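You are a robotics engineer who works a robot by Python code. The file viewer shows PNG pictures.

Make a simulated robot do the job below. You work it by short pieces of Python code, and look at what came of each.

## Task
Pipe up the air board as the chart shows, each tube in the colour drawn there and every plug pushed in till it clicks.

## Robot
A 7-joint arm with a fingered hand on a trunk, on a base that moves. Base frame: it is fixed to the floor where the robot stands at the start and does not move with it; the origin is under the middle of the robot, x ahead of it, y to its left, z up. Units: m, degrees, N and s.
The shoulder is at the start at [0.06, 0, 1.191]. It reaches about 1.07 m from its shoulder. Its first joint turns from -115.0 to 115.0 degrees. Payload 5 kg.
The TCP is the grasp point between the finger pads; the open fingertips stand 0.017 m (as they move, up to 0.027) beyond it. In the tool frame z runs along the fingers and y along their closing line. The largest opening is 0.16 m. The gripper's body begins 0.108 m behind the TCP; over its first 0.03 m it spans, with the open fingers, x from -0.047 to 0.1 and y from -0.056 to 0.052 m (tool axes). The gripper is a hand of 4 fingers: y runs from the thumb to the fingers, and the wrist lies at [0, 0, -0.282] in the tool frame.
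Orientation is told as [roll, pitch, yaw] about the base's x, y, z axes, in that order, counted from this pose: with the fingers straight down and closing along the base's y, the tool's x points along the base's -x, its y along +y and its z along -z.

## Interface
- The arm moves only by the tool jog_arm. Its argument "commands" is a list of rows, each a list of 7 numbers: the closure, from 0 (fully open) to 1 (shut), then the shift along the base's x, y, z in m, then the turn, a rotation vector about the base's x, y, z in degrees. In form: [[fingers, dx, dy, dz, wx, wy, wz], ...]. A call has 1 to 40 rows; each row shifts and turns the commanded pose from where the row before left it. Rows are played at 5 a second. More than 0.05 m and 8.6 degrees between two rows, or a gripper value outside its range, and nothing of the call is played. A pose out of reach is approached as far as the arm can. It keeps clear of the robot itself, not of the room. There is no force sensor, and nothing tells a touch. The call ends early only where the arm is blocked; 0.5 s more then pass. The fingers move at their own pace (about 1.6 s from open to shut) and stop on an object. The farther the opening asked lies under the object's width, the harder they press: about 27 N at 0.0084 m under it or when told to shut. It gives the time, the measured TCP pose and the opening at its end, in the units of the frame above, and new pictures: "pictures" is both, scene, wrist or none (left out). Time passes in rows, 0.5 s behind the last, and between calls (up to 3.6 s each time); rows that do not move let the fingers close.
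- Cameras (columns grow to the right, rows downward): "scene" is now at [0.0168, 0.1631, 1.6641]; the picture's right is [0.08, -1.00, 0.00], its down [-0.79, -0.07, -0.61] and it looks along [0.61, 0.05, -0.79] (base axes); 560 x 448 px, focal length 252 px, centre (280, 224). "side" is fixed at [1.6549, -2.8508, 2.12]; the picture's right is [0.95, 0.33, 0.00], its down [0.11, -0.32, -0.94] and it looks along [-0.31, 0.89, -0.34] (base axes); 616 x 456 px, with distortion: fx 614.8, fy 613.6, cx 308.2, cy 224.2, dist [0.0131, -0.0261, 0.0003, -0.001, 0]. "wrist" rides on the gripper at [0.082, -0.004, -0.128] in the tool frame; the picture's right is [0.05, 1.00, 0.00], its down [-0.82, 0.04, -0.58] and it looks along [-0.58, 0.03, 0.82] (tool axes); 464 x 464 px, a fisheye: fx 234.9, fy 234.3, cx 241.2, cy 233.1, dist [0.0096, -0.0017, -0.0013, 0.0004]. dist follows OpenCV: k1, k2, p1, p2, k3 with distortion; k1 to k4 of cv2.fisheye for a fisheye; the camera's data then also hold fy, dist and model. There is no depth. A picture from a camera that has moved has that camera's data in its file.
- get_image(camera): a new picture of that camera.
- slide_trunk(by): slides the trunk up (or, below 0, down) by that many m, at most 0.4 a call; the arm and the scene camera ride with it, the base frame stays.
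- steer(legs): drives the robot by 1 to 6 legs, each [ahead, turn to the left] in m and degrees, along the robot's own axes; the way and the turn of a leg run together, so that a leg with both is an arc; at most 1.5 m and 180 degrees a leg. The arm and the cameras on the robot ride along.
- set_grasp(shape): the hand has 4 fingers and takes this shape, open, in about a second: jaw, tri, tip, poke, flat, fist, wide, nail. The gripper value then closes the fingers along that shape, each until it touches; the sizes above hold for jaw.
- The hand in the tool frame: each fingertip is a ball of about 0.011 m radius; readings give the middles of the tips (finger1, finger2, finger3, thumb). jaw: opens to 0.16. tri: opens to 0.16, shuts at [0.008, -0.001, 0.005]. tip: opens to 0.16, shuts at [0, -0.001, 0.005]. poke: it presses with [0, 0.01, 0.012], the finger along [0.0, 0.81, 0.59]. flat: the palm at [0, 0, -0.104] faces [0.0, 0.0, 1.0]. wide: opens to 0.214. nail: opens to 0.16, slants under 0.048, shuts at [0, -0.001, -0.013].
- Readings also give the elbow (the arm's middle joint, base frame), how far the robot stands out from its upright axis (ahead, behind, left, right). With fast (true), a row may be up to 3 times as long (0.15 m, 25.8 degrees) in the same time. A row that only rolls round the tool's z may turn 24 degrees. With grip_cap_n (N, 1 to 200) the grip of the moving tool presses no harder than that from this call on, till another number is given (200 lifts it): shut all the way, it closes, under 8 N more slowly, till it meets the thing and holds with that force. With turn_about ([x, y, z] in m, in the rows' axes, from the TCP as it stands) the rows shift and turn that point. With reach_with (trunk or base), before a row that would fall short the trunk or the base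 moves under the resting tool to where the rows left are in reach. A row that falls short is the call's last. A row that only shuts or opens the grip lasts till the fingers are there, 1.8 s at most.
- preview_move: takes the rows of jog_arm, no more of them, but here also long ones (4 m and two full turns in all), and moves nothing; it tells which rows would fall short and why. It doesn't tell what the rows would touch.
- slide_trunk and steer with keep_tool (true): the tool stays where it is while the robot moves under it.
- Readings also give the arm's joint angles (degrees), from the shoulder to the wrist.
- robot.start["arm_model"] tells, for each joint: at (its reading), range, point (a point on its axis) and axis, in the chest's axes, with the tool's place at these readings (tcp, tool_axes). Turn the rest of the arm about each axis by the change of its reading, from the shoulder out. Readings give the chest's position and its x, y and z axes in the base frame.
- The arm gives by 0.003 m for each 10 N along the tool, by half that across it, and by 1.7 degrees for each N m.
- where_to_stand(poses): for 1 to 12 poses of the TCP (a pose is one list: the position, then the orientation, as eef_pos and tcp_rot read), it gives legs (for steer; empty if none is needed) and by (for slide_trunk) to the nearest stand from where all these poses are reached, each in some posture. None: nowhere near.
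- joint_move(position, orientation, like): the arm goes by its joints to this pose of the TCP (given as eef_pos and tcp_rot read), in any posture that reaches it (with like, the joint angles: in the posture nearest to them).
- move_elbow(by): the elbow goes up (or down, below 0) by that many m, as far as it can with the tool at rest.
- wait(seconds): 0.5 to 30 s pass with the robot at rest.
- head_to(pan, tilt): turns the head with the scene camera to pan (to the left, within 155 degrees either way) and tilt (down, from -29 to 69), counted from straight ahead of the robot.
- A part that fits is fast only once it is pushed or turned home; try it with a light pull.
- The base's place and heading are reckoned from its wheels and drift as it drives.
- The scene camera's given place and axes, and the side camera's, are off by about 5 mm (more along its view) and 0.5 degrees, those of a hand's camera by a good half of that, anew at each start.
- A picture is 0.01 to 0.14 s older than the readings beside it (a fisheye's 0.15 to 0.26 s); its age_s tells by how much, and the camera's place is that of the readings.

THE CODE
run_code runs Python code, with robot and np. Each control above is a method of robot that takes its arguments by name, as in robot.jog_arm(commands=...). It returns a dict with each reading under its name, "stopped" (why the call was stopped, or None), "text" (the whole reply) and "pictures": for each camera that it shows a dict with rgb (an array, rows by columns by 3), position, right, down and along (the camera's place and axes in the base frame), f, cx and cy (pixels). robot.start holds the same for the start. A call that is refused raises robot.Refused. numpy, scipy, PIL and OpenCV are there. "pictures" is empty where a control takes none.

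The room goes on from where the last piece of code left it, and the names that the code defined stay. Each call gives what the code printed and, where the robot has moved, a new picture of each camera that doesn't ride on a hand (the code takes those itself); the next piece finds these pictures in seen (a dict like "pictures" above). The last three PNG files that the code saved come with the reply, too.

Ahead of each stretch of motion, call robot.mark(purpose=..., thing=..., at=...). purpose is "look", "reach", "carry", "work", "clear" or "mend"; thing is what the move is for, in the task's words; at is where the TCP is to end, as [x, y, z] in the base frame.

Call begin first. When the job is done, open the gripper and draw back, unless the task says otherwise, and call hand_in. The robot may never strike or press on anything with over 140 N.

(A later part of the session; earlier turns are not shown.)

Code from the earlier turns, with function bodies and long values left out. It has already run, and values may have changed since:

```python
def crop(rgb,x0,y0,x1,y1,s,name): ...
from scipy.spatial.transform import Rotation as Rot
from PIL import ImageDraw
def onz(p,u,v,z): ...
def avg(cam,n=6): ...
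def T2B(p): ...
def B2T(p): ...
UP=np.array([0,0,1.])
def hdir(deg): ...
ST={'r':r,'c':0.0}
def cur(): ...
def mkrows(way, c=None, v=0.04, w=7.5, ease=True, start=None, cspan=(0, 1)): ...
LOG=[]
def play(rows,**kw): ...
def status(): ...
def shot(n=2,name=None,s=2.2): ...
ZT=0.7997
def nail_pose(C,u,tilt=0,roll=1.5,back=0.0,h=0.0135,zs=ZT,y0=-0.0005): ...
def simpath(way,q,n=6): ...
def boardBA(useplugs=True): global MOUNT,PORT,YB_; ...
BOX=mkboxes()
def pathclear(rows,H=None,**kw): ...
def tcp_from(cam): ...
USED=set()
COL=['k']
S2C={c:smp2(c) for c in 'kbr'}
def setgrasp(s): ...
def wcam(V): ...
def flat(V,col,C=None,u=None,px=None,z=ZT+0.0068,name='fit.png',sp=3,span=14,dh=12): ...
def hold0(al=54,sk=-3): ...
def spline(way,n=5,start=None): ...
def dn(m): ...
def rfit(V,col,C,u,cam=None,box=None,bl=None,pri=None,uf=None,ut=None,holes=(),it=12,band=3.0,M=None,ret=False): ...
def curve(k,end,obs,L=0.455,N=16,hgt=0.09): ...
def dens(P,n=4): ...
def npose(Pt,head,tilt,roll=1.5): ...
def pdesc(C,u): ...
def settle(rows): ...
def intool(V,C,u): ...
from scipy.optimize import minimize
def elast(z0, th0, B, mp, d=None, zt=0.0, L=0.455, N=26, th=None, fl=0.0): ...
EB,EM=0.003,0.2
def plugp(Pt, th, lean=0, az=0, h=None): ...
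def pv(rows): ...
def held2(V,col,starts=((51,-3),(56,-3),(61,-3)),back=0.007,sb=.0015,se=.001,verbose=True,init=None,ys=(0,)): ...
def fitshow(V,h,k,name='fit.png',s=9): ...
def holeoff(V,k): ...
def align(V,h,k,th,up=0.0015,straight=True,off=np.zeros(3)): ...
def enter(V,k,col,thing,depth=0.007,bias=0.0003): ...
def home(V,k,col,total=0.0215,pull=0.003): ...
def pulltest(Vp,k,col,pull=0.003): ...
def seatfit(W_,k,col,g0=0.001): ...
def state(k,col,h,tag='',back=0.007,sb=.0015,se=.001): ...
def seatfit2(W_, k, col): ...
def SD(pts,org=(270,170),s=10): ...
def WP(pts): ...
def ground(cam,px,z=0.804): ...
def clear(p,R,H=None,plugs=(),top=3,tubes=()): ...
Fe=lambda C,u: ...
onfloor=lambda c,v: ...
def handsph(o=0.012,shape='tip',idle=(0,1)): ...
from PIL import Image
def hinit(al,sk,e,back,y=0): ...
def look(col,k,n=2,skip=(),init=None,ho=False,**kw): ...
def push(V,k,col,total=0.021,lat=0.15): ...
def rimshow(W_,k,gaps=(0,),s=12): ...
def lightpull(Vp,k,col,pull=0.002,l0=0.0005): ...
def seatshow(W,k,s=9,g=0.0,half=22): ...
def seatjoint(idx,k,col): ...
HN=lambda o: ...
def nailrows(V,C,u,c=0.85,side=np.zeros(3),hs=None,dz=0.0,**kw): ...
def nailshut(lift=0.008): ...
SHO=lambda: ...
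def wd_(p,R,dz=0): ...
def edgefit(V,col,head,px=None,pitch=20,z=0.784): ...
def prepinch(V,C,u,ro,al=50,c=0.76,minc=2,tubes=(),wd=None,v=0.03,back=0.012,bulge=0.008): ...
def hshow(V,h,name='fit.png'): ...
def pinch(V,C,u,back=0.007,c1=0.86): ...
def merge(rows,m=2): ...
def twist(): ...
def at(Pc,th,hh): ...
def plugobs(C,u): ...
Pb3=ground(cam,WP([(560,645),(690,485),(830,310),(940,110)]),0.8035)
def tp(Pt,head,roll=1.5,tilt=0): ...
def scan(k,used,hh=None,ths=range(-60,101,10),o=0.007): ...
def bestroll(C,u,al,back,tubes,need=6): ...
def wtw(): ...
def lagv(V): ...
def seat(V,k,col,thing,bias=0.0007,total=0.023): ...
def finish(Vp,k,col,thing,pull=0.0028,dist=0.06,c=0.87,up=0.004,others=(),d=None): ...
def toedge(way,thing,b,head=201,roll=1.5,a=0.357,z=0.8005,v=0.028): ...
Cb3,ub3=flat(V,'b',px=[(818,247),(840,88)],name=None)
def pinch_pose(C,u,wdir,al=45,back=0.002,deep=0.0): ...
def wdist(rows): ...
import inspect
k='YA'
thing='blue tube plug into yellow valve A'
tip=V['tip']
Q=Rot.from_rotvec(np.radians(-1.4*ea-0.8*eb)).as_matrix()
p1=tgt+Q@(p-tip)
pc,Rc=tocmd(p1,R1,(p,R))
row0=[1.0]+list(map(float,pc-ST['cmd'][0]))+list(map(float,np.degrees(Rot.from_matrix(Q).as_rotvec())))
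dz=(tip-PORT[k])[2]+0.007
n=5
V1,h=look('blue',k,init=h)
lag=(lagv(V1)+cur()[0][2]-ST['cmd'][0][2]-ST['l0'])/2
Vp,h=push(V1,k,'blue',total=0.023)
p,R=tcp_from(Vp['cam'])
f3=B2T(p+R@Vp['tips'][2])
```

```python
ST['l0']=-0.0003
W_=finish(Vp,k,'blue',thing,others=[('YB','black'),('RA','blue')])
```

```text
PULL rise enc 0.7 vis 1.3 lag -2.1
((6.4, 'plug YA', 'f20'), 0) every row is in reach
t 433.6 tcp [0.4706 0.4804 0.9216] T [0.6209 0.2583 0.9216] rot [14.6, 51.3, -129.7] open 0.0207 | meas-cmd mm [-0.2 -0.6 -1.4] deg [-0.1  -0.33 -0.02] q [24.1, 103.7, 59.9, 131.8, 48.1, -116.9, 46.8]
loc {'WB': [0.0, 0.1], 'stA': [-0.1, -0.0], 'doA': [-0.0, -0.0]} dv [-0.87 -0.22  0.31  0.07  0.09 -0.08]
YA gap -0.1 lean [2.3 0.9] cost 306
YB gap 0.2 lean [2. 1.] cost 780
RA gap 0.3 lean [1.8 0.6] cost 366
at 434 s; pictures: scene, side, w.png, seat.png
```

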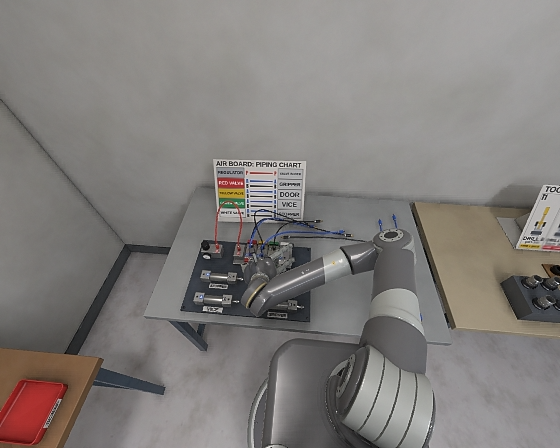

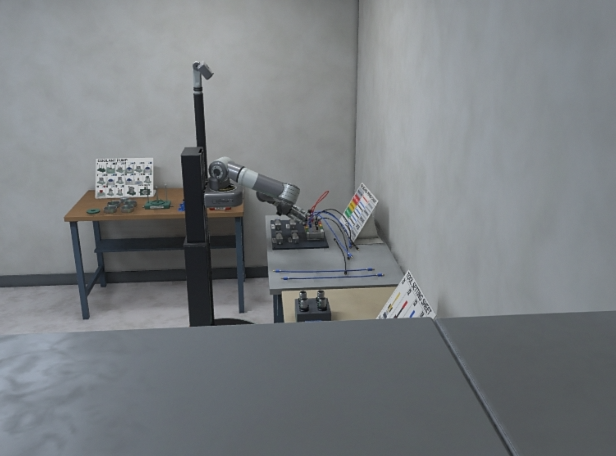

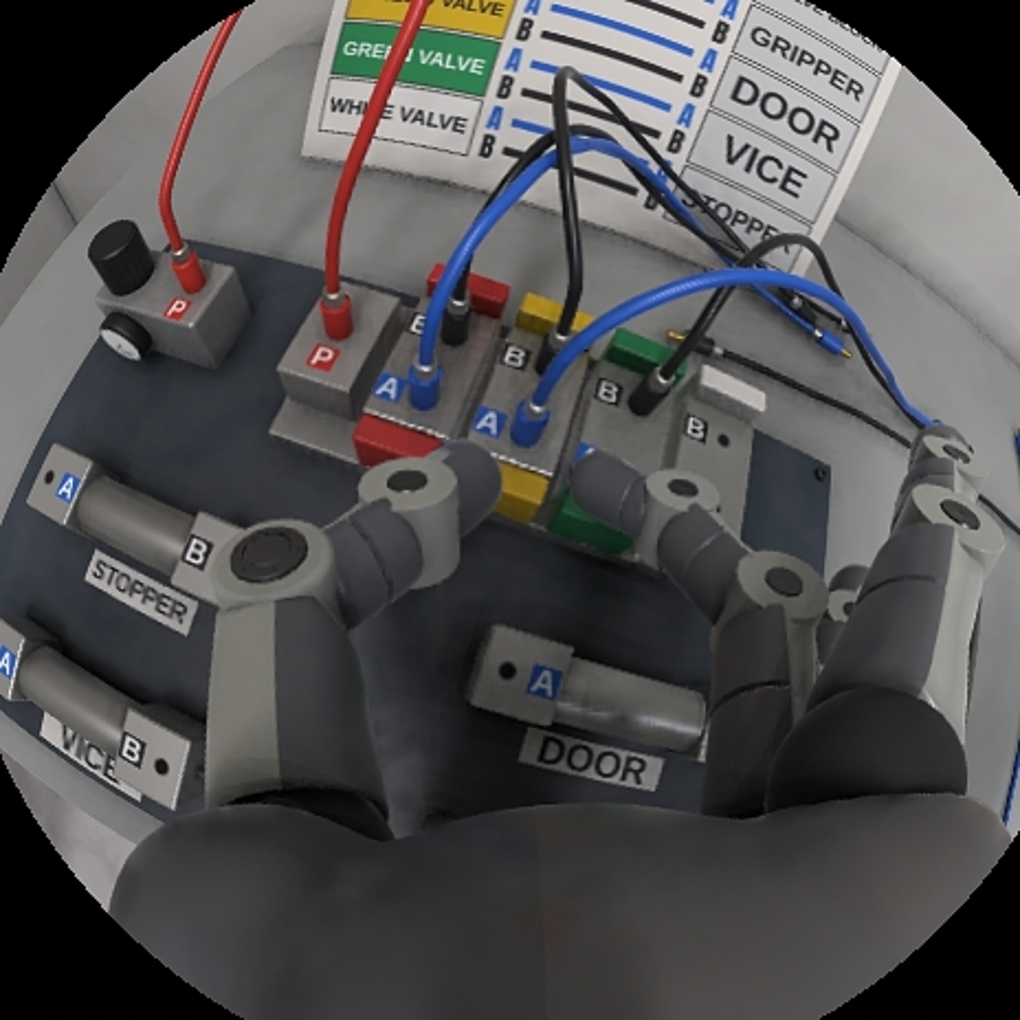

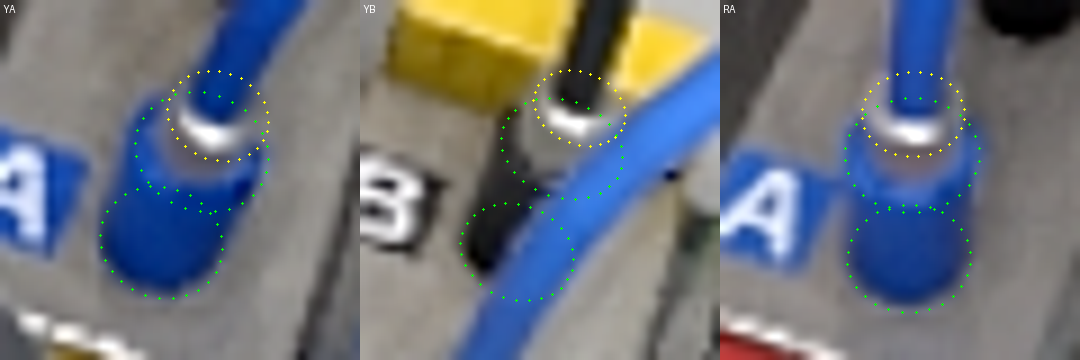

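```python
Sc=avg('scene',4); Sd=avg('side',4)
crop(Sc['rgb'],230,190,460,350,6,'sc.png'); crop(Sd['rgb'],260,170,400,290,8,'sd.png')
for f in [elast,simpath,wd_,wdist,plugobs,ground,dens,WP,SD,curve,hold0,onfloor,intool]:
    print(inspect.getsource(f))
print(SHO)
```

```text
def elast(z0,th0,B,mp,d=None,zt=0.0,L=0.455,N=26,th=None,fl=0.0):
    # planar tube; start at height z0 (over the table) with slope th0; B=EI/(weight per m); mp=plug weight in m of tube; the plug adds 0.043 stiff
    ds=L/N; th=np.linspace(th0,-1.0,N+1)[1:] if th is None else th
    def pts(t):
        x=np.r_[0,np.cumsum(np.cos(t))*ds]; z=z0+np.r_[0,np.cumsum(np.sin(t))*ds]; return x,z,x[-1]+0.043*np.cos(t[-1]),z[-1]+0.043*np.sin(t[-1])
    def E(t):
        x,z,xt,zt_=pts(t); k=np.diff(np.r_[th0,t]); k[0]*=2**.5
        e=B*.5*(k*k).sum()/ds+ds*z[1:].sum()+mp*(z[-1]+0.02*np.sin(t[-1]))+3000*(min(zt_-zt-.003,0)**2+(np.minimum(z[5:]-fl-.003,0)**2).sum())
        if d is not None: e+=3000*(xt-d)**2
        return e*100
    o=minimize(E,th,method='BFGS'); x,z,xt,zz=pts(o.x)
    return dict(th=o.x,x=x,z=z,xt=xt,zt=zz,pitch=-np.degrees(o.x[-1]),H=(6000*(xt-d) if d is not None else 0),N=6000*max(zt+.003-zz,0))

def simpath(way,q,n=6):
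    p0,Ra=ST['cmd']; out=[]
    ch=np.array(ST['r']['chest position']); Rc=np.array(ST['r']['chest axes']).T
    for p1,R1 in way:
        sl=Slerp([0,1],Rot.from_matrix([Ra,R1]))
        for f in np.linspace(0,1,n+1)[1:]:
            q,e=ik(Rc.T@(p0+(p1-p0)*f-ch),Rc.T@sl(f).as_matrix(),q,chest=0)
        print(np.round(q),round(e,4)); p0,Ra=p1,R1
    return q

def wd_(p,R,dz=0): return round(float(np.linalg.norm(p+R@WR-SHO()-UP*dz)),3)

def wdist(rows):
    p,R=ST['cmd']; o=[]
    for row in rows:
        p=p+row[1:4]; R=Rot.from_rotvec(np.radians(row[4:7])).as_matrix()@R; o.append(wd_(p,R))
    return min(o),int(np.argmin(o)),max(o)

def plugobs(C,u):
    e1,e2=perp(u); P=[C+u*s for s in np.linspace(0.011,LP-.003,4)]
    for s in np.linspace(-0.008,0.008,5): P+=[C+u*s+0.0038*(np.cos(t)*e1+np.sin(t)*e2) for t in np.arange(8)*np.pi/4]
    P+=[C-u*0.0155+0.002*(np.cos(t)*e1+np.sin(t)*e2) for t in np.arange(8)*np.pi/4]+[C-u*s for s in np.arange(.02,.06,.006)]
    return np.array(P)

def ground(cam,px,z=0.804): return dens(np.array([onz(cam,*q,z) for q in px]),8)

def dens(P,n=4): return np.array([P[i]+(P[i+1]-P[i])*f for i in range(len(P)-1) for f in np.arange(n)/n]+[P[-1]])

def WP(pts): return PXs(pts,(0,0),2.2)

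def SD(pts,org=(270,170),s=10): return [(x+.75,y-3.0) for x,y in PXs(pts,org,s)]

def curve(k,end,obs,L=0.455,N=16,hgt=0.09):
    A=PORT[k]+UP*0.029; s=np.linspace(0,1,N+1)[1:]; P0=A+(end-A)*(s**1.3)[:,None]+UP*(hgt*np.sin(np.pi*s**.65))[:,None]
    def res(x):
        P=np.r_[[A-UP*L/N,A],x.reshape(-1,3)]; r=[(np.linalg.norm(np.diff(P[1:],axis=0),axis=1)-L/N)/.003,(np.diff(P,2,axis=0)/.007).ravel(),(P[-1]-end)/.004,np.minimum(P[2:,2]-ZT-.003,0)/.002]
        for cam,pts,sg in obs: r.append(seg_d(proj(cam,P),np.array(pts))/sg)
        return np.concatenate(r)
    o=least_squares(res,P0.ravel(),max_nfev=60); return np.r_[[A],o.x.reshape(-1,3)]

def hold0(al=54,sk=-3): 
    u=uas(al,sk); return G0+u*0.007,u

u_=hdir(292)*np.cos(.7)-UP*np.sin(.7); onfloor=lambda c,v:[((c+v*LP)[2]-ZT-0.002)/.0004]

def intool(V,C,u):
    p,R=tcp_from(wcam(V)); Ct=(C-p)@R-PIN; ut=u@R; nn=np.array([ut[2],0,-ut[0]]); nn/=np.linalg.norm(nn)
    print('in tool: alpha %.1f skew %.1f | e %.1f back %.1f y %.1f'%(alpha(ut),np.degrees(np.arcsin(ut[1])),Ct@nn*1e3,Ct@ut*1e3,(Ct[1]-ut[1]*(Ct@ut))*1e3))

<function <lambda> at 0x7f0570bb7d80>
at 434 s; pictures: sc.png, sd.png
```

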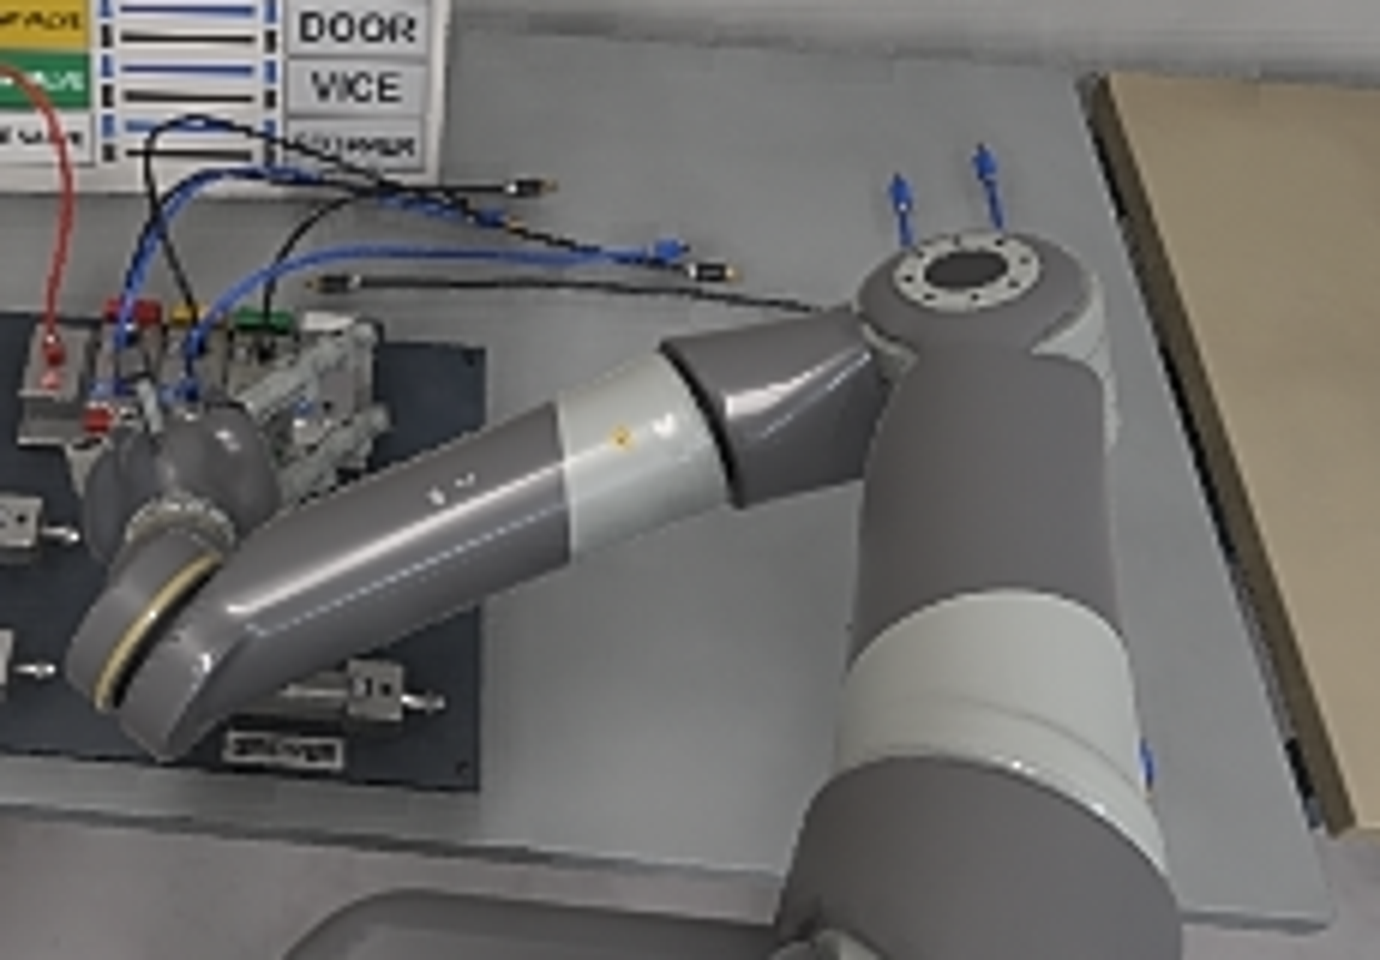

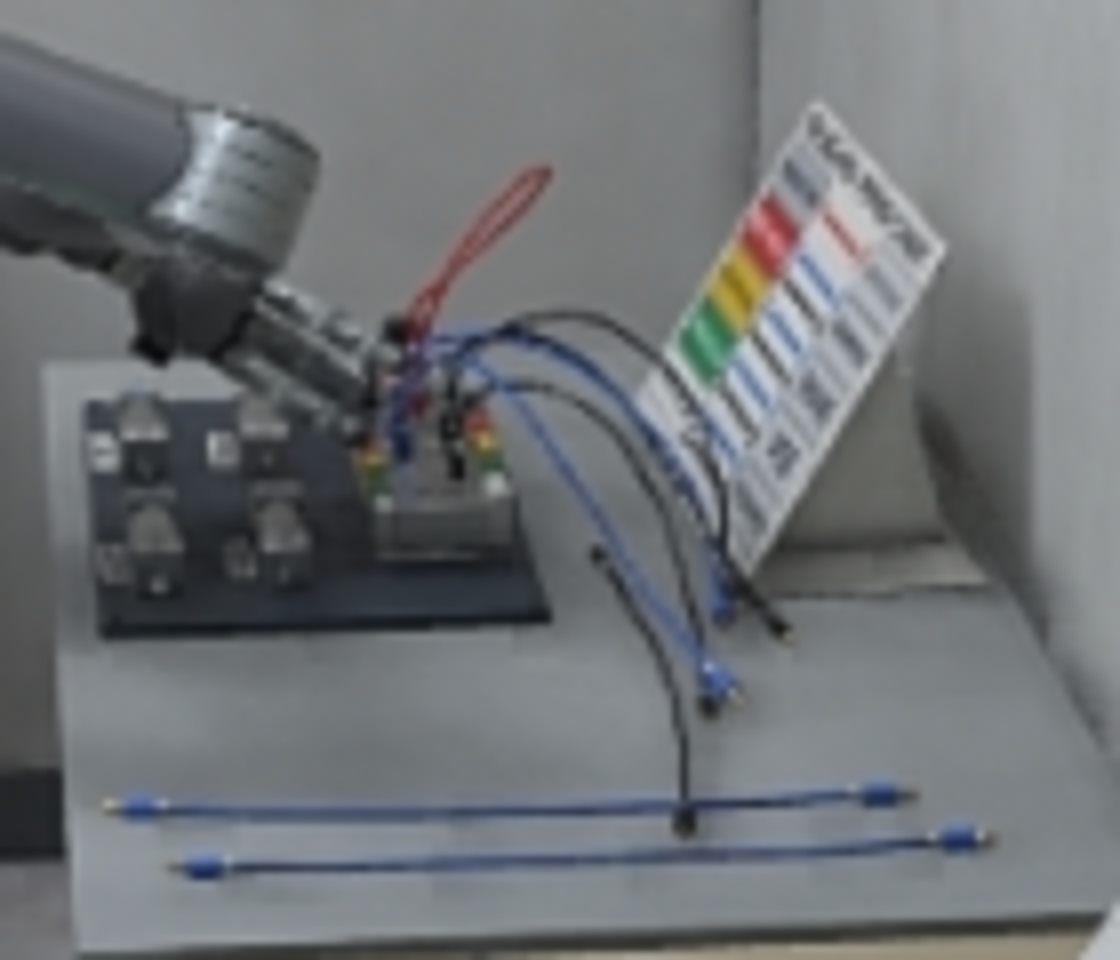

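```python
sc=lambda x,y,z=0.8065:np.round(B2T(onz(Sc,230+(x+.5)/6-.5,190+(y+.5)/6-.5,z)),3)
print('b3 far',sc(900,195),'b4 far',sc(985,165),'kx left',sc(335,283),'k3',sc(712,271),'b2',sc(668,248,0.815),'k2',sc(533,187),'b1',sc(492,218,0.812))
sd=lambda x,y,z=0.8065:np.round(B2T(onz(Sd,*SD([(x,y)],(260,170),8)[0],z)),3)
print('side: kx right',sd(683,820),'b3',sd(140,808),sd(882,795),'b4',sd(203,867),sd(960,838),'k3',sd(708,705),'k2',sd(773,625))
C=T2B([0.812,-0.317,ZT+0.0068]); u=hdir(290); pn,Rn=nail_pose(C,u)
way=[tp([0.585,0.17,0.965],220,0,-42),tp([0.60,-0.04,0.975],243,0,-20),tp([0.72,-0.25,0.93],275,1,-4),(pn+UP*0.05,Rn)]
rows=settle(mkrows(spline(way),c=0.3,v=0.045,w=7.5,cspan=(0.1,0.8)))
print(len(rows),wdist(rows),pathclear(rows,plugs=USED),pv(rows))
```

```text
b3 far [ 0.933 -0.274  0.806] b4 far [ 0.971 -0.35   0.806] kx left [0.806 0.18  0.806] k3 [ 0.843 -0.115  0.807] b2 [ 0.856 -0.08   0.815] k2 [0.916 0.025 0.806] b1 [0.877 0.058 0.812]
side: kx right [ 0.813 -0.317  0.806] b3 [ 0.457 -0.272  0.806] [ 0.951 -0.285  0.806] b4 [ 0.495 -0.37   0.806] [ 0.99  -0.358  0.806] k3 [ 0.856 -0.121  0.806] k2 [0.923 0.027 0.806]
18 (0.278, 3, 0.721) ((27.6, 'table', 'thn'), 16) would fall short: row 3, 4, 5, 6 (row 3: joint 4 at its end (1 is at the shoulder); short by 0.012 m and 1.0 degrees; another post
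at 434 s; pictures: scene, side
```

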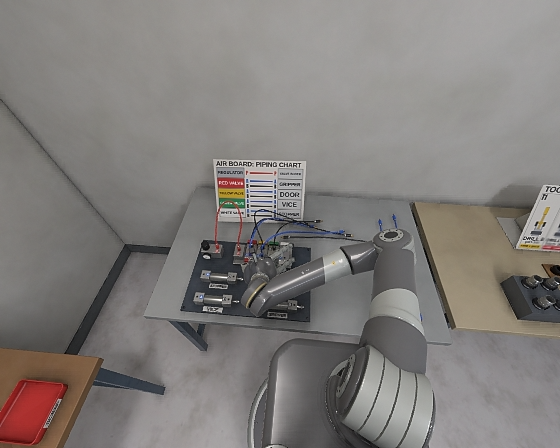

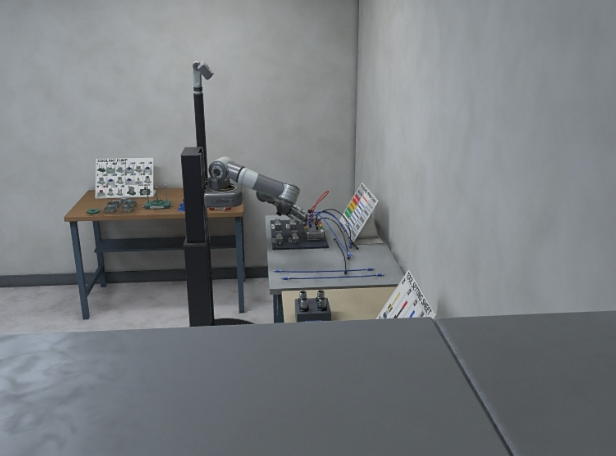

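```python
SCp=lambda pts:[(230+(x+.5)/6-.5,190+(y+.5)/6-.5) for x,y in pts]
SDp=lambda pts:SD(pts,(260,170),8)
Wc=W_['cam']
cb2=curve('YA',T2B([0.853,-0.065,0.82]),[(Sc,SCp([(195,340),(230,295),(300,265),(400,254),(500,255),(600,257)]),.7),(Sd,SDp([(410,385),(445,355),(480,370),(530,440),(600,540),(660,625)]),.7),(Wc,WP([(545,390),(575,335),(640,298),(730,275),(800,284),(850,320),(885,375),(920,420)]),1.5)])
ck3=curve('GB',T2B([0.848,-0.10,0.812]),[(Sc,SCp([(268,300),(280,245),(320,210),(370,197),(480,215),(600,248)]),.7),(Sd,SDp([(465,410),(510,385),(570,397),(630,450),(675,540),(700,640)]),.7),(Wc,WP([(675,360),(720,290),(760,250),(800,240),(825,262),(845,300)]),1.5)])
print(np.round(B2T(cb2),3)); print(np.round(B2T(ck3),3))
TB=[('b2',dens(cb2)),('k3',dens(ck3))]
way=[tp([0.60,0.19,0.955],216,0,-33),tp([0.615,0.0,0.965],238,0,-12),tp([0.72,-0.23,0.925],274,1,-2),(pn+UP*0.05,Rn)]
rows=settle(mkrows(spline(way),c=0.3,v=0.045,w=7.5,cspan=(0.25,0.9)))
print(len(rows),wdist(rows),pathclear(rows,plugs=USED,tubes=TB),pathclear(rows[:-5],plugs=USED,tubes=TB),pv(rows))
```

```text
[[ 0.671  0.266  0.886]
 [ 0.678  0.268  0.914]
 [ 0.688  0.257  0.936]
 [ 0.7    0.237  0.951]
 [ 0.712  0.213  0.959]
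 [ 0.722  0.187  0.957]
 [ 0.733  0.163  0.947]
 [ 0.745  0.14   0.934]
 [ 0.756  0.118  0.92 ]
 [ 0.767  0.096  0.905]
 [ 0.779  0.074  0.892]
 [ 0.791  0.05   0.879]
 [ 0.801  0.027  0.867]
 [ 0.812  0.004  0.854]
 [ 0.824 -0.02   0.841]
 [ 0.837 -0.042  0.83 ]
 [ 0.852 -0.065  0.82 ]]
[[ 0.71   0.218  0.886]
 [ 0.718  0.219  0.913]
 [ 0.737  0.214  0.933]
 [ 0.76   0.201  0.941]
 [ 0.782  0.183  0.939]
 [ 0.799  0.163  0.928]
 [ 0.816  0.143  0.915]
 [ 0.832  0.124  0.901]
 [ 0.844  0.104  0.883]
 [ 0.852  0.086  0.863]
 [ 0.857  0.066  0.842]
 [ 0.861  0.042  0.827]
 [ 0.863  0.015  0.816]
 [ 0.862 -0.013  0.809]
 [ 0.858 -0.041  0.806]
 [ 0.853 -0.07   0.808]
 [ 0.848 -0.099  0.811]]
19 (0.341, 3, 0.721) ((27.6, 'table', 'thn'), 17) ((40.9, 'plug YA', 'thn'), 0) every row is in reach
at 434 s; pictures: scene, side
```

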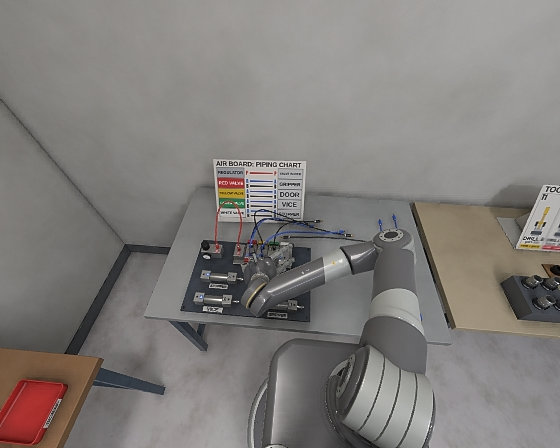

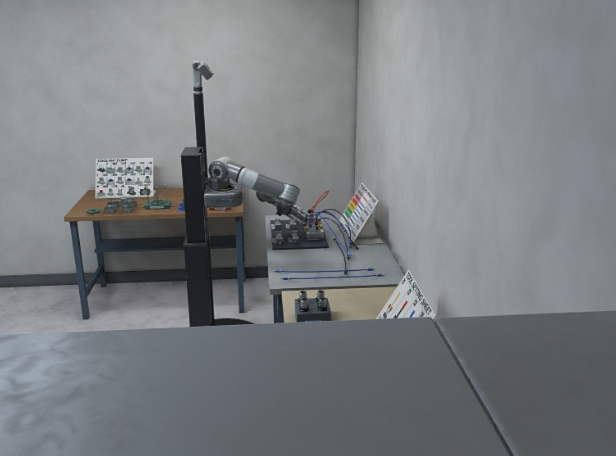

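```python
rows=settle(mkrows(spline(way),c=0.0,v=0.045,w=7.5,cspan=(0.3,0.95)))
print(pathclear(rows,plugs=USED,tubes=TB),pv(rows))
robot.mark(purpose='reach',thing='plug of the last black tube',at=[float(x) for x in pn])
play(rows); setgrasp('nail'); status(); V=shot(3,'w.png')
C,u=flat(V,'black',C,u)
```

```text
((27.0, 'table', 'thn'), 17) every row is in reach
t 438.8 tcp [0.8719 0.0253 0.8496] T [ 0.8125 -0.3174  0.8496] rot [1.8, 0.2, -70.0] open 0.1596 | meas-cmd mm [-0.2 -0.5 -0.6] deg [ 0.29 -0.21 -0.  ] q [56.3, 105.9, 89.8, 58.6, 105.3, -95.5, -144.8]
Traceback (most recent call last):
  File "code251", line 5, in <module>
    C,u=flat(V,'black',C,u)
        ~~~~^^^^^^^^^^^^^^^
  File "code75", line 13, in flat
    v=Rot.from_rotvec(UP*np.radians(d)).apply(u); sc=gscore(V,col,templ(cam,C,v,bl),SH); i=sc.argmax()
                                                                  ~~~~~^^^^^^^^^^^^
  File "code50", line 15, in templ
    sm=S2C[COL[0]]; o=cam['position']; X,rad,cs=pts2(o,C,u,sm); d=X-o; t=np.linalg.norm(d,axis=1); d/=t[:,None]; vis=np.ones(len(X),bool); h=DIM['lb']/2
       ~~~^^^^^^^^
KeyError: 'black'
at 439 s; pictures: scene, side, w.png
```

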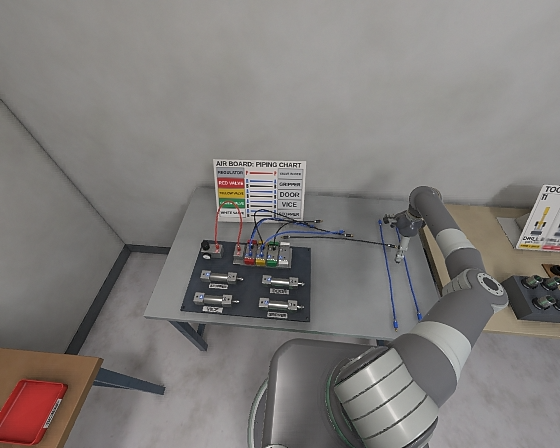

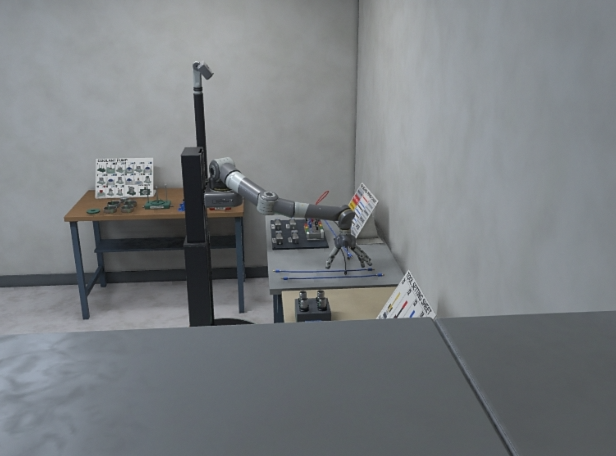

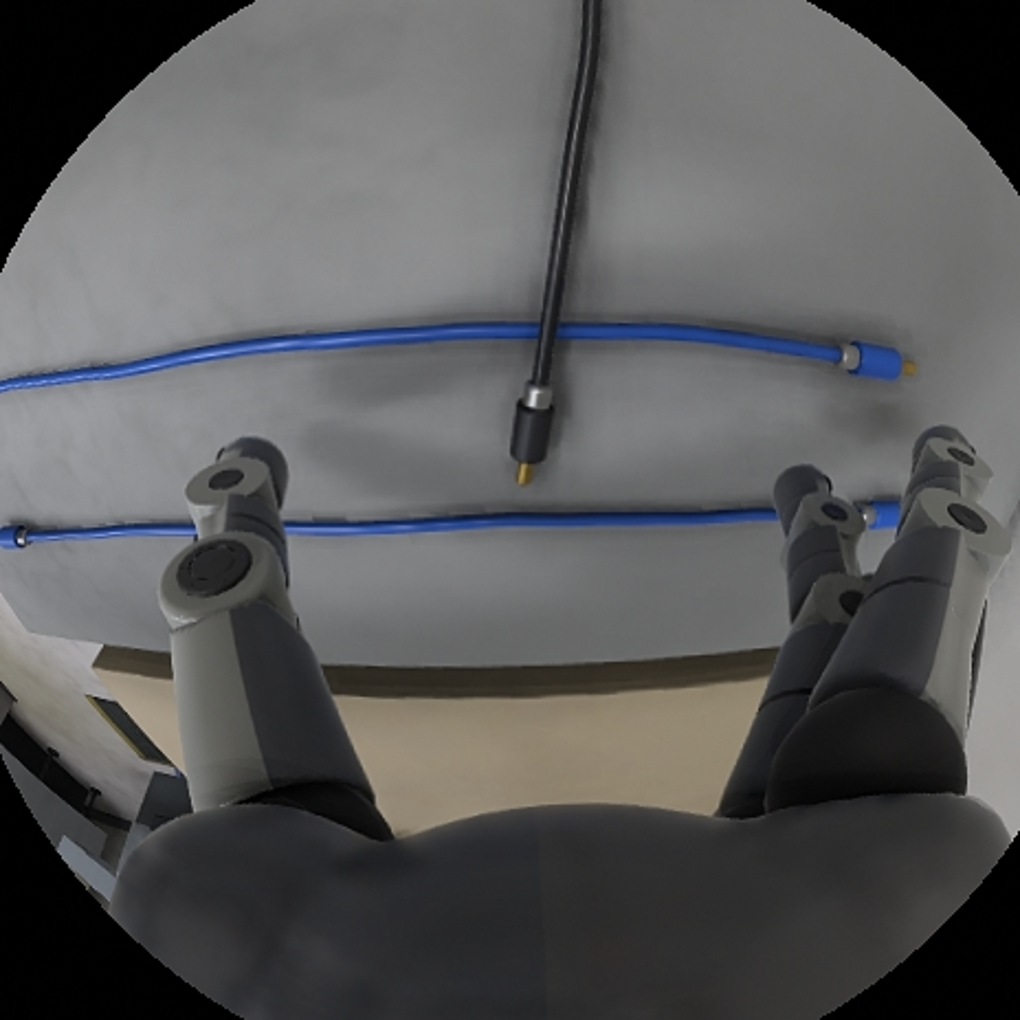

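```python
print(S2C.keys())
KB=[k_ for k_ in S2C if k_ not in('blue','red')][0]
C,u=flat(V,KB,px=[(523,485),(540,385)])
cam=wcam(V)
Pb3=ground(cam,WP([(0,385),(200,352),(400,331),(600,330),(800,349)])); Cb3,ub3=flat(V,'blue',px=[(917,370),(842,355)],name=None)
Pb4=ground(cam,WP([(40,537),(350,527),(550,518),(770,514),(860,514)]))
print(np.round(B2T(Pb3[::8]),3),np.round(B2T(Pb4[::8]),3),np.round(B2T(onz(cam,*WP([(880,515)])[0],0.8065)),3))
COL[0]=KB
pn,Rn=nail_pose(C,u)
TB3=[('b3',np.r_[Pb3,plugobs(Cb3,ub3)]),('b4',Pb4)]
print(clear(pn,Rn,HN(0.024),tubes=TB3,top=5)); print(clear(pn,Rn,handsph(0.013,'nail',idle=(1,)),tubes=TB3,top=5))
```

```text
dict_keys(['k', 'b', 'r'])
flat: T [ 0.8123 -0.317   0.8065] head 285.1 pitch 1.8 score 59 rms 0.43 n 89
Traceback (most recent call last):
  File "code252", line 5, in <module>
    Pb3=ground(cam,WP([(0,385),(200,352),(400,331),(600,330),(800,349)])); Cb3,ub3=flat(V,'blue',px=[(917,370),(842,355)],name=None)
                                                                                   ~~~~^^^^^^^^^^^^^^^^^^^^^^^^^^^^^^^^^^^^^^^^^^^^^
  File "code75", line 13, in flat
    v=Rot.from_rotvec(UP*np.radians(d)).apply(u); sc=gscore(V,col,templ(cam,C,v,bl),SH); i=sc.argmax()
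                                                                  ~~~~~^^^^^^^^^^^^
  File "code50", line 15, in templ
    sm=S2C[COL[0]]; o=cam['position']; X,rad,cs=pts2(o,C,u,sm); d=X-o; t=np.linalg.norm(d,axis=1); d/=t[:,None]; vis=np.ones(len(X),bool); h=DIM['lb']/2
       ~~~^^^^^^^^
KeyError: 'blue'
at 439 s; pictures: fit.png
```

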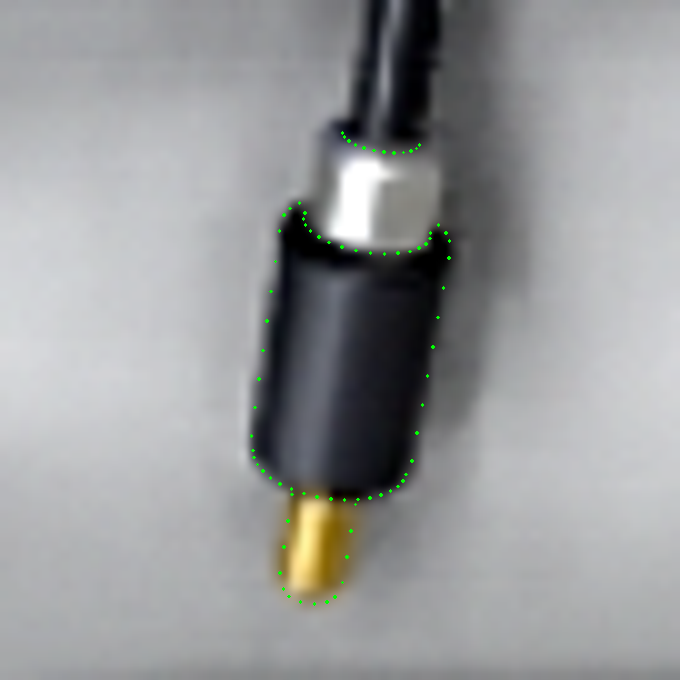

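```python
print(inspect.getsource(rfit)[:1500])
Cb3,ub3=flat(V,'b',px=[(917,370),(842,355)],name=None)
Pb4=ground(cam,WP([(40,537),(350,527),(550,518),(770,514),(860,514)]))
print(np.round(B2T(Pb3[::8]),3),np.round(B2T(Pb4[::8]),3),np.round(B2T(onz(cam,*WP([(880,515)])[0],0.8065)),3))
COL[0]='k'
pn,Rn=nail_pose(C,u)
TB3=[('b3',np.r_[Pb3,plugobs(Cb3,ub3)]),('b4',Pb4)]
print(clear(pn,Rn,HN(0.024),tubes=TB3,top=5)); print(clear(pn,Rn,handsph(0.013,'nail',idle=(1,)),tubes=TB3,top=5))
print(B2T(pn+Rn@[0.03,0.124,-0.014]),B2T(pn+Rn@[-0.03,0.124,-0.014]))
```

```text
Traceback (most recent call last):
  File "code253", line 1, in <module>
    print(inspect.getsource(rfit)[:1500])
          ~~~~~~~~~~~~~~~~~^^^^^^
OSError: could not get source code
at 439 s; pictures: none, as the robot has not moved
```

```python
Cb3,ub3=flat(V,'b',px=[(917,370),(842,355)],name=None)
Pb4=ground(cam,WP([(40,537),(350,527),(550,518),(770,514),(860,514)]))
print(np.round(B2T(Pb3[::8]),3),np.round(B2T(Pb4[::8]),3),np.round(B2T(onz(cam,*WP([(880,515)])[0],0.8065)),3))
COL[0]='k'
pn,Rn=nail_pose(C,u)
TB3=[('b3',np.r_[Pb3,plugobs(Cb3,ub3)]),('b4',Pb4)]
print(clear(pn,Rn,HN(0.024),tubes=TB3,top=5)); print(clear(pn,Rn,handsph(0.013,'nail',idle=(1,)),tubes=TB3,top=5))
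print(B2T(pn+Rn@[0.03,0.124,-0.014]),B2T(pn+Rn@[-0.03,0.124,-0.014]))
```

```text
flat: T [ 0.9498 -0.2827  0.8065] head 21.0 pitch -0.6 score 52 rms 0.34 n 86
[[ 0.549 -0.272  0.804]
 [ 0.686 -0.278  0.804]
 [ 0.767 -0.279  0.804]
 [ 0.836 -0.28   0.804]
 [ 0.914 -0.282  0.804]] [[ 0.523 -0.366  0.804]
 [ 0.735 -0.361  0.804]
 [ 0.82  -0.358  0.804]
 [ 0.92  -0.359  0.804]
 [ 0.973 -0.36   0.804]] [ 0.984 -0.359  0.806]
[(-0.2, 'b4', 'f30'), (0.9, 'table', 'th0'), (6.7, 'b3', 'f10'), (125.2, 'bench', 'f30'), (296.5, 'plate', 'cam')]
[(-13.5, 'table', 'f10'), (-9.5, 'b4', 'f30'), (3.3, 'b3', 'f10'), (125.5, 'bench', 'f3k1'), (296.5, 'plate', 'cam')]
[ 0.9397 -0.3045  0.8175] [ 0.9314 -0.3639  0.8175]
at 439 s; pictures: none, as the robot has not moved
```

```python
print(EB,EM)
def drag(X0,path,mu=0.7,L=0.455,N=20,lift=0.10):
    # X0: initial nodes (table coords 2D) from ferrule; path: list of (a,b,head_base)
    ds=L/N; seg=np.r_[np.full(N,ds),0.03]; d=np.diff(X0,axis=0); th=np.unwrap(np.arctan2(d[:,1],d[:,0]))[:N]; Xp=X0[1:].copy(); out=[]
    wgt=np.r_[np.full(N,ds),EM]*mu; wgt[:int(lift/ds)]=0
    for a,b,hd in path:
        t0=np.radians(hd-23-180); t0+=2*np.pi*np.round((th[0]-t0)/2/np.pi); o=np.array([a,b])+0.018*np.array([np.cos(t0),np.sin(t0)])
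        def f(t):
            tt=np.r_[t,t[-1]]; D=np.stack([np.cos(tt),np.sin(tt)],1)*seg[:,None]; X=o+np.cumsum(D,0); k=np.diff(np.r_[t0,t]); e=X-Xp; n=np.sqrt((e*e).sum(1)+.0004**2)
            E=EB*.5*(k*k).sum()/ds+(wgt*n).sum(); gX=(wgt/n)[:,None]*e; G=np.cumsum(gX[::-1],0)[::-1]; g=(G*np.stack([-D[:,1],D[:,0]],1)).sum(1); g=np.r_[g[:N-1],g[N-1]+g[N]]
            g+=EB/ds*(k-np.r_[k[1:],0]); return E*1e3,g*1e3
        th=minimize(f,th,jac=True,method='L-BFGS-B').x; tt=np.r_[th,th[-1]]; Xp=o+np.cumsum(np.stack([np.cos(tt),np.sin(tt)],1)*seg[:,None],0); out.append(np.r_[[o],Xp])
    return out
from scipy.interpolate import CubicSpline
def path2(W,n=50):
    W=np.array(W,float); s=np.r_[0,np.cumsum(np.linalg.norm(np.diff(W[:,:2],axis=0),axis=1))]; return CubicSpline(s,W,bc_type='natural')(np.linspace(0,s[-1],n))
s_=np.r_[np.arange(21)*0.455/20,0.485]; X0=np.stack([0.815+0.018*np.sin(np.pi*s_/0.5)-0.01*s_/0.5,-0.299+s_],1)
def draw2(outs,name='sim.png'):
    S=900; I=Image.new('RGB',(1000,700),(255,255,255)); d=ImageDraw.Draw(I); f=lambda P:[(int((0.55-b)*S),int((1.05-a)*S)) for a,b in P]
    for k_,(a0,a1,b0,b1,z) in BOX.items(): d.rectangle(f([(a1,b1),(a0,b0)]),outline=(120,120,120))
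    for nm,P in TB+TB3: d.line(f(B2T(P)[:,:2]),fill=(0,0,255))
    for out,cl in zip(outs,[(255,0,0),(0,160,0),(200,0,200)]):
        for X in out[::7]+out[-1:]: d.line(f(X),fill=cl,width=1)
        d.line(f(out[-1]),fill=cl,width=3)
    I.save(name)
o1=drag(X0,path2([(0.812,-0.317,285),(0.76,-0.39,262),(0.60,-0.36,215),(0.47,-0.25,190),(0.357,-0.19,195)]))
o2=drag(X0,path2([(0.812,-0.317,285),(0.76,-0.40,265),(0.60,-0.43,225),(0.357,-0.42,200)]))
draw2([o1,o2])
```

```text
0.003 0.2
at 439 s; pictures: sim.png
```

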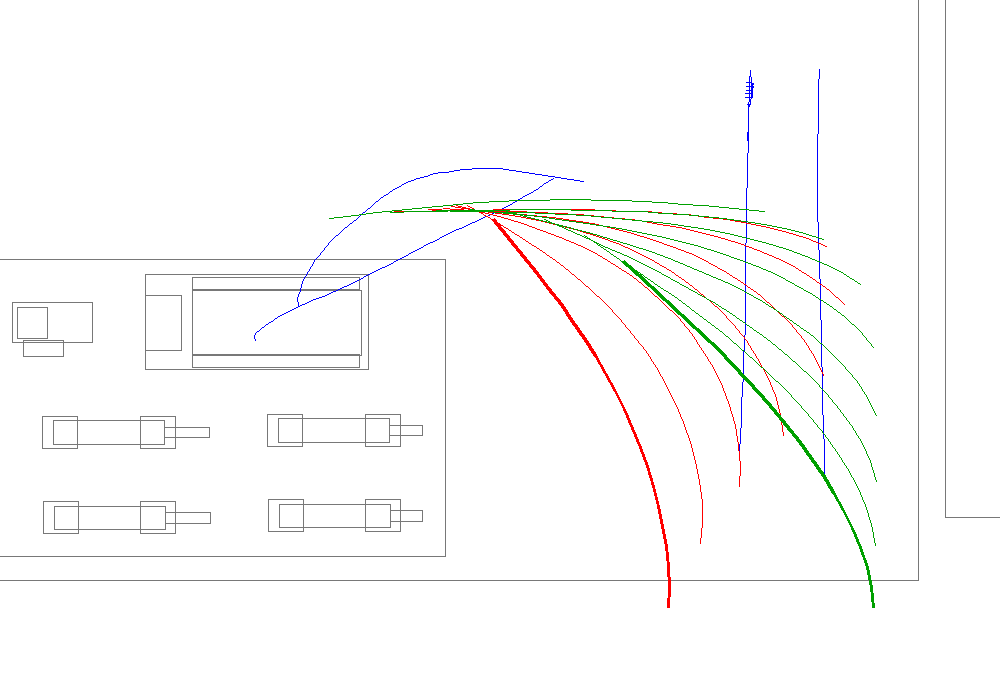

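```python
u2=hdir(283.5)
rows=nailrows(V,C,u2,hs=0.04,roll=2.3)
print(len(rows),pv(rows))
play(rows); status(); V=shot(2,'w.png'); C,u=flat(V,'k',C,u,span=5,dh=6); intool(V,C,u); print(np.round(V['tips'],4))
```

```text
10 every row is in reach
t 441.3 tcp [0.8706 0.0259 0.7998] T [ 0.8115 -0.3163  0.7998] rot [2.0, 0.1, -76.3] open 0.0283 | meas-cmd mm [-1.7  0.3 -0.4] deg [0.47 0.16 0.23] q [54.3, 107.9, 85.9, 54.2, 103.1, -88.6, -142.6]
flat: T [ 0.8109 -0.3177  0.8062] head 285.0 pitch 4.1 score 53 rms 0.54 n 100
in tool: alpha 85.9 skew 1.1 | e -12.8 back -1.3 y 0.3
[[ 0.0301  0.1242 -0.015 ]
 [-0.0006  0.0233 -0.0119]
 [-0.0301  0.1247 -0.0139]
 [-0.0003 -0.0301 -0.0149]]
at 441 s; pictures: scene, side, w.png, fit.png
```

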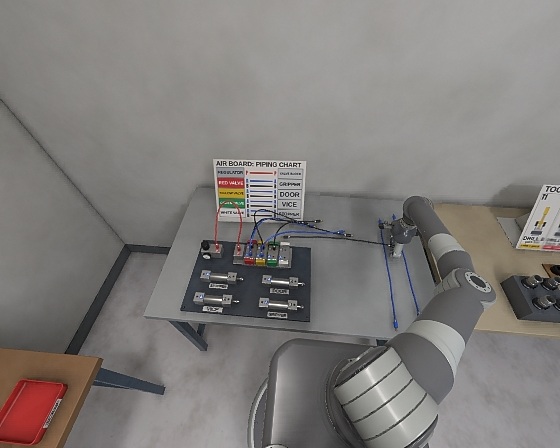

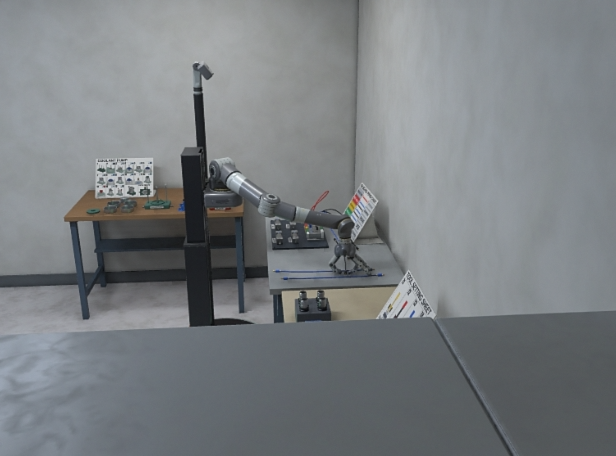

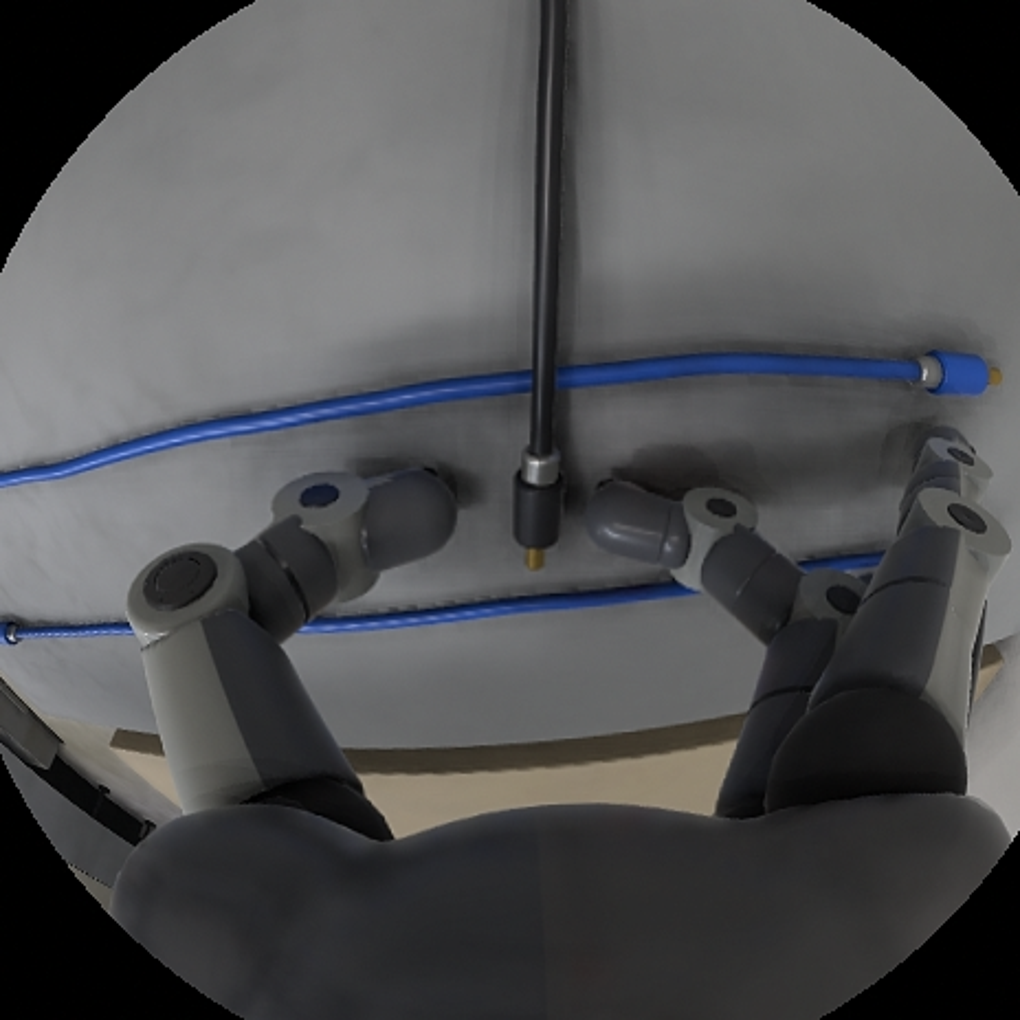

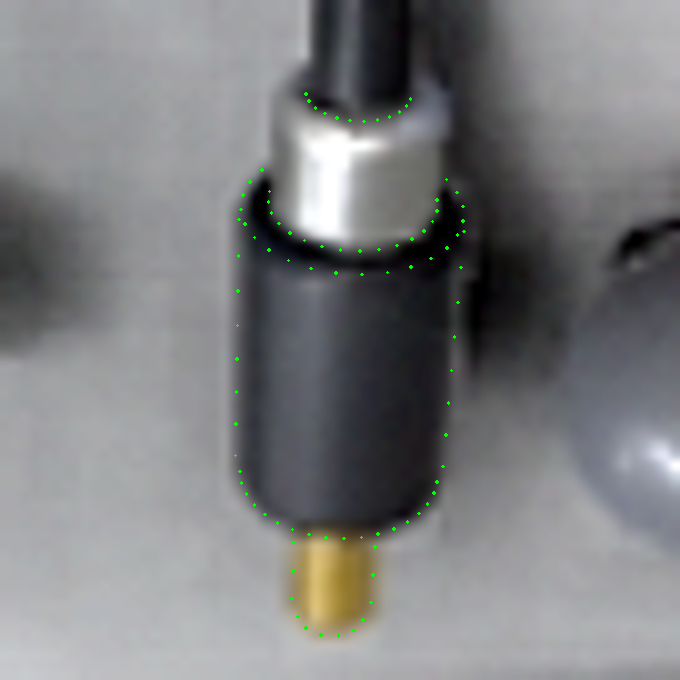

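```python
nailshut(0.016); V=shot(2,'w.png'); print(np.round(V['tips'],4))
def edgerows(way,b,head=200,roll=1.5,a=0.357,z=0.8005,v=0.028):
    pe,Re=npose([a,b,z],head,0,roll); return settle(mkrows(spline(way+[(pe,Re)]),v=v,w=6))
way=[npose([0.775,-0.372,0.836],266,0,2),npose([0.62,-0.36,0.845],224,0,2),npose([0.46,-0.26,0.842],200,0,2)]
rows=edgerows(way,-0.20,head=199)
Pb4f=T2B(dens(np.array([[0.523,-0.366,0.803],[0.97,-0.359,0.803]]),60)); Pb3f=T2B(dens(np.array([[0.48,-0.271,0.803],[0.92,-0.282,0.803]]),60))
TB3=[('b3',np.r_[Pb3f,plugobs(Cb3,ub3),plugobs(T2B([0.457,-0.269,0.8065]),hdir(200))]),('b4',np.r_[Pb4f,plugobs(T2B([0.495,-0.367,0.8065]),hdir(203)),plugobs(T2B([0.987,-0.359,0.8065]),hdir(23))])]
print(len(rows),wdist(rows),pathclear(rows[1:],H=handsph(0.004,'nail',idle=(1,)),tubes=TB3),pv(rows))
```

```text
shut 0.0085
t 444.0 tcp [0.8711 0.0248 0.8144] T [ 0.8115 -0.3175  0.8144] rot [2.3, -0.1, -76.3] open 0.0074 | meas-cmd mm [-1.2 -0.8 -1.8] deg [ 0.34 -0.18  0.23] q [55.2, 106.6, 85.8, 56.3, 104.1, -89.6, -141.2]
[[ 0.0296  0.1008  0.0026]
 [ 0.0002  0.0125 -0.012 ]
 [-0.0302  0.1018  0.0004]
 [ 0.0005 -0.0194 -0.0138]]
24 (0.337, 22, 0.724) ((-9.0, 'table', 'f10'), 20) every row is in reach
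at 444 s; pictures: scene, side, w.png
```

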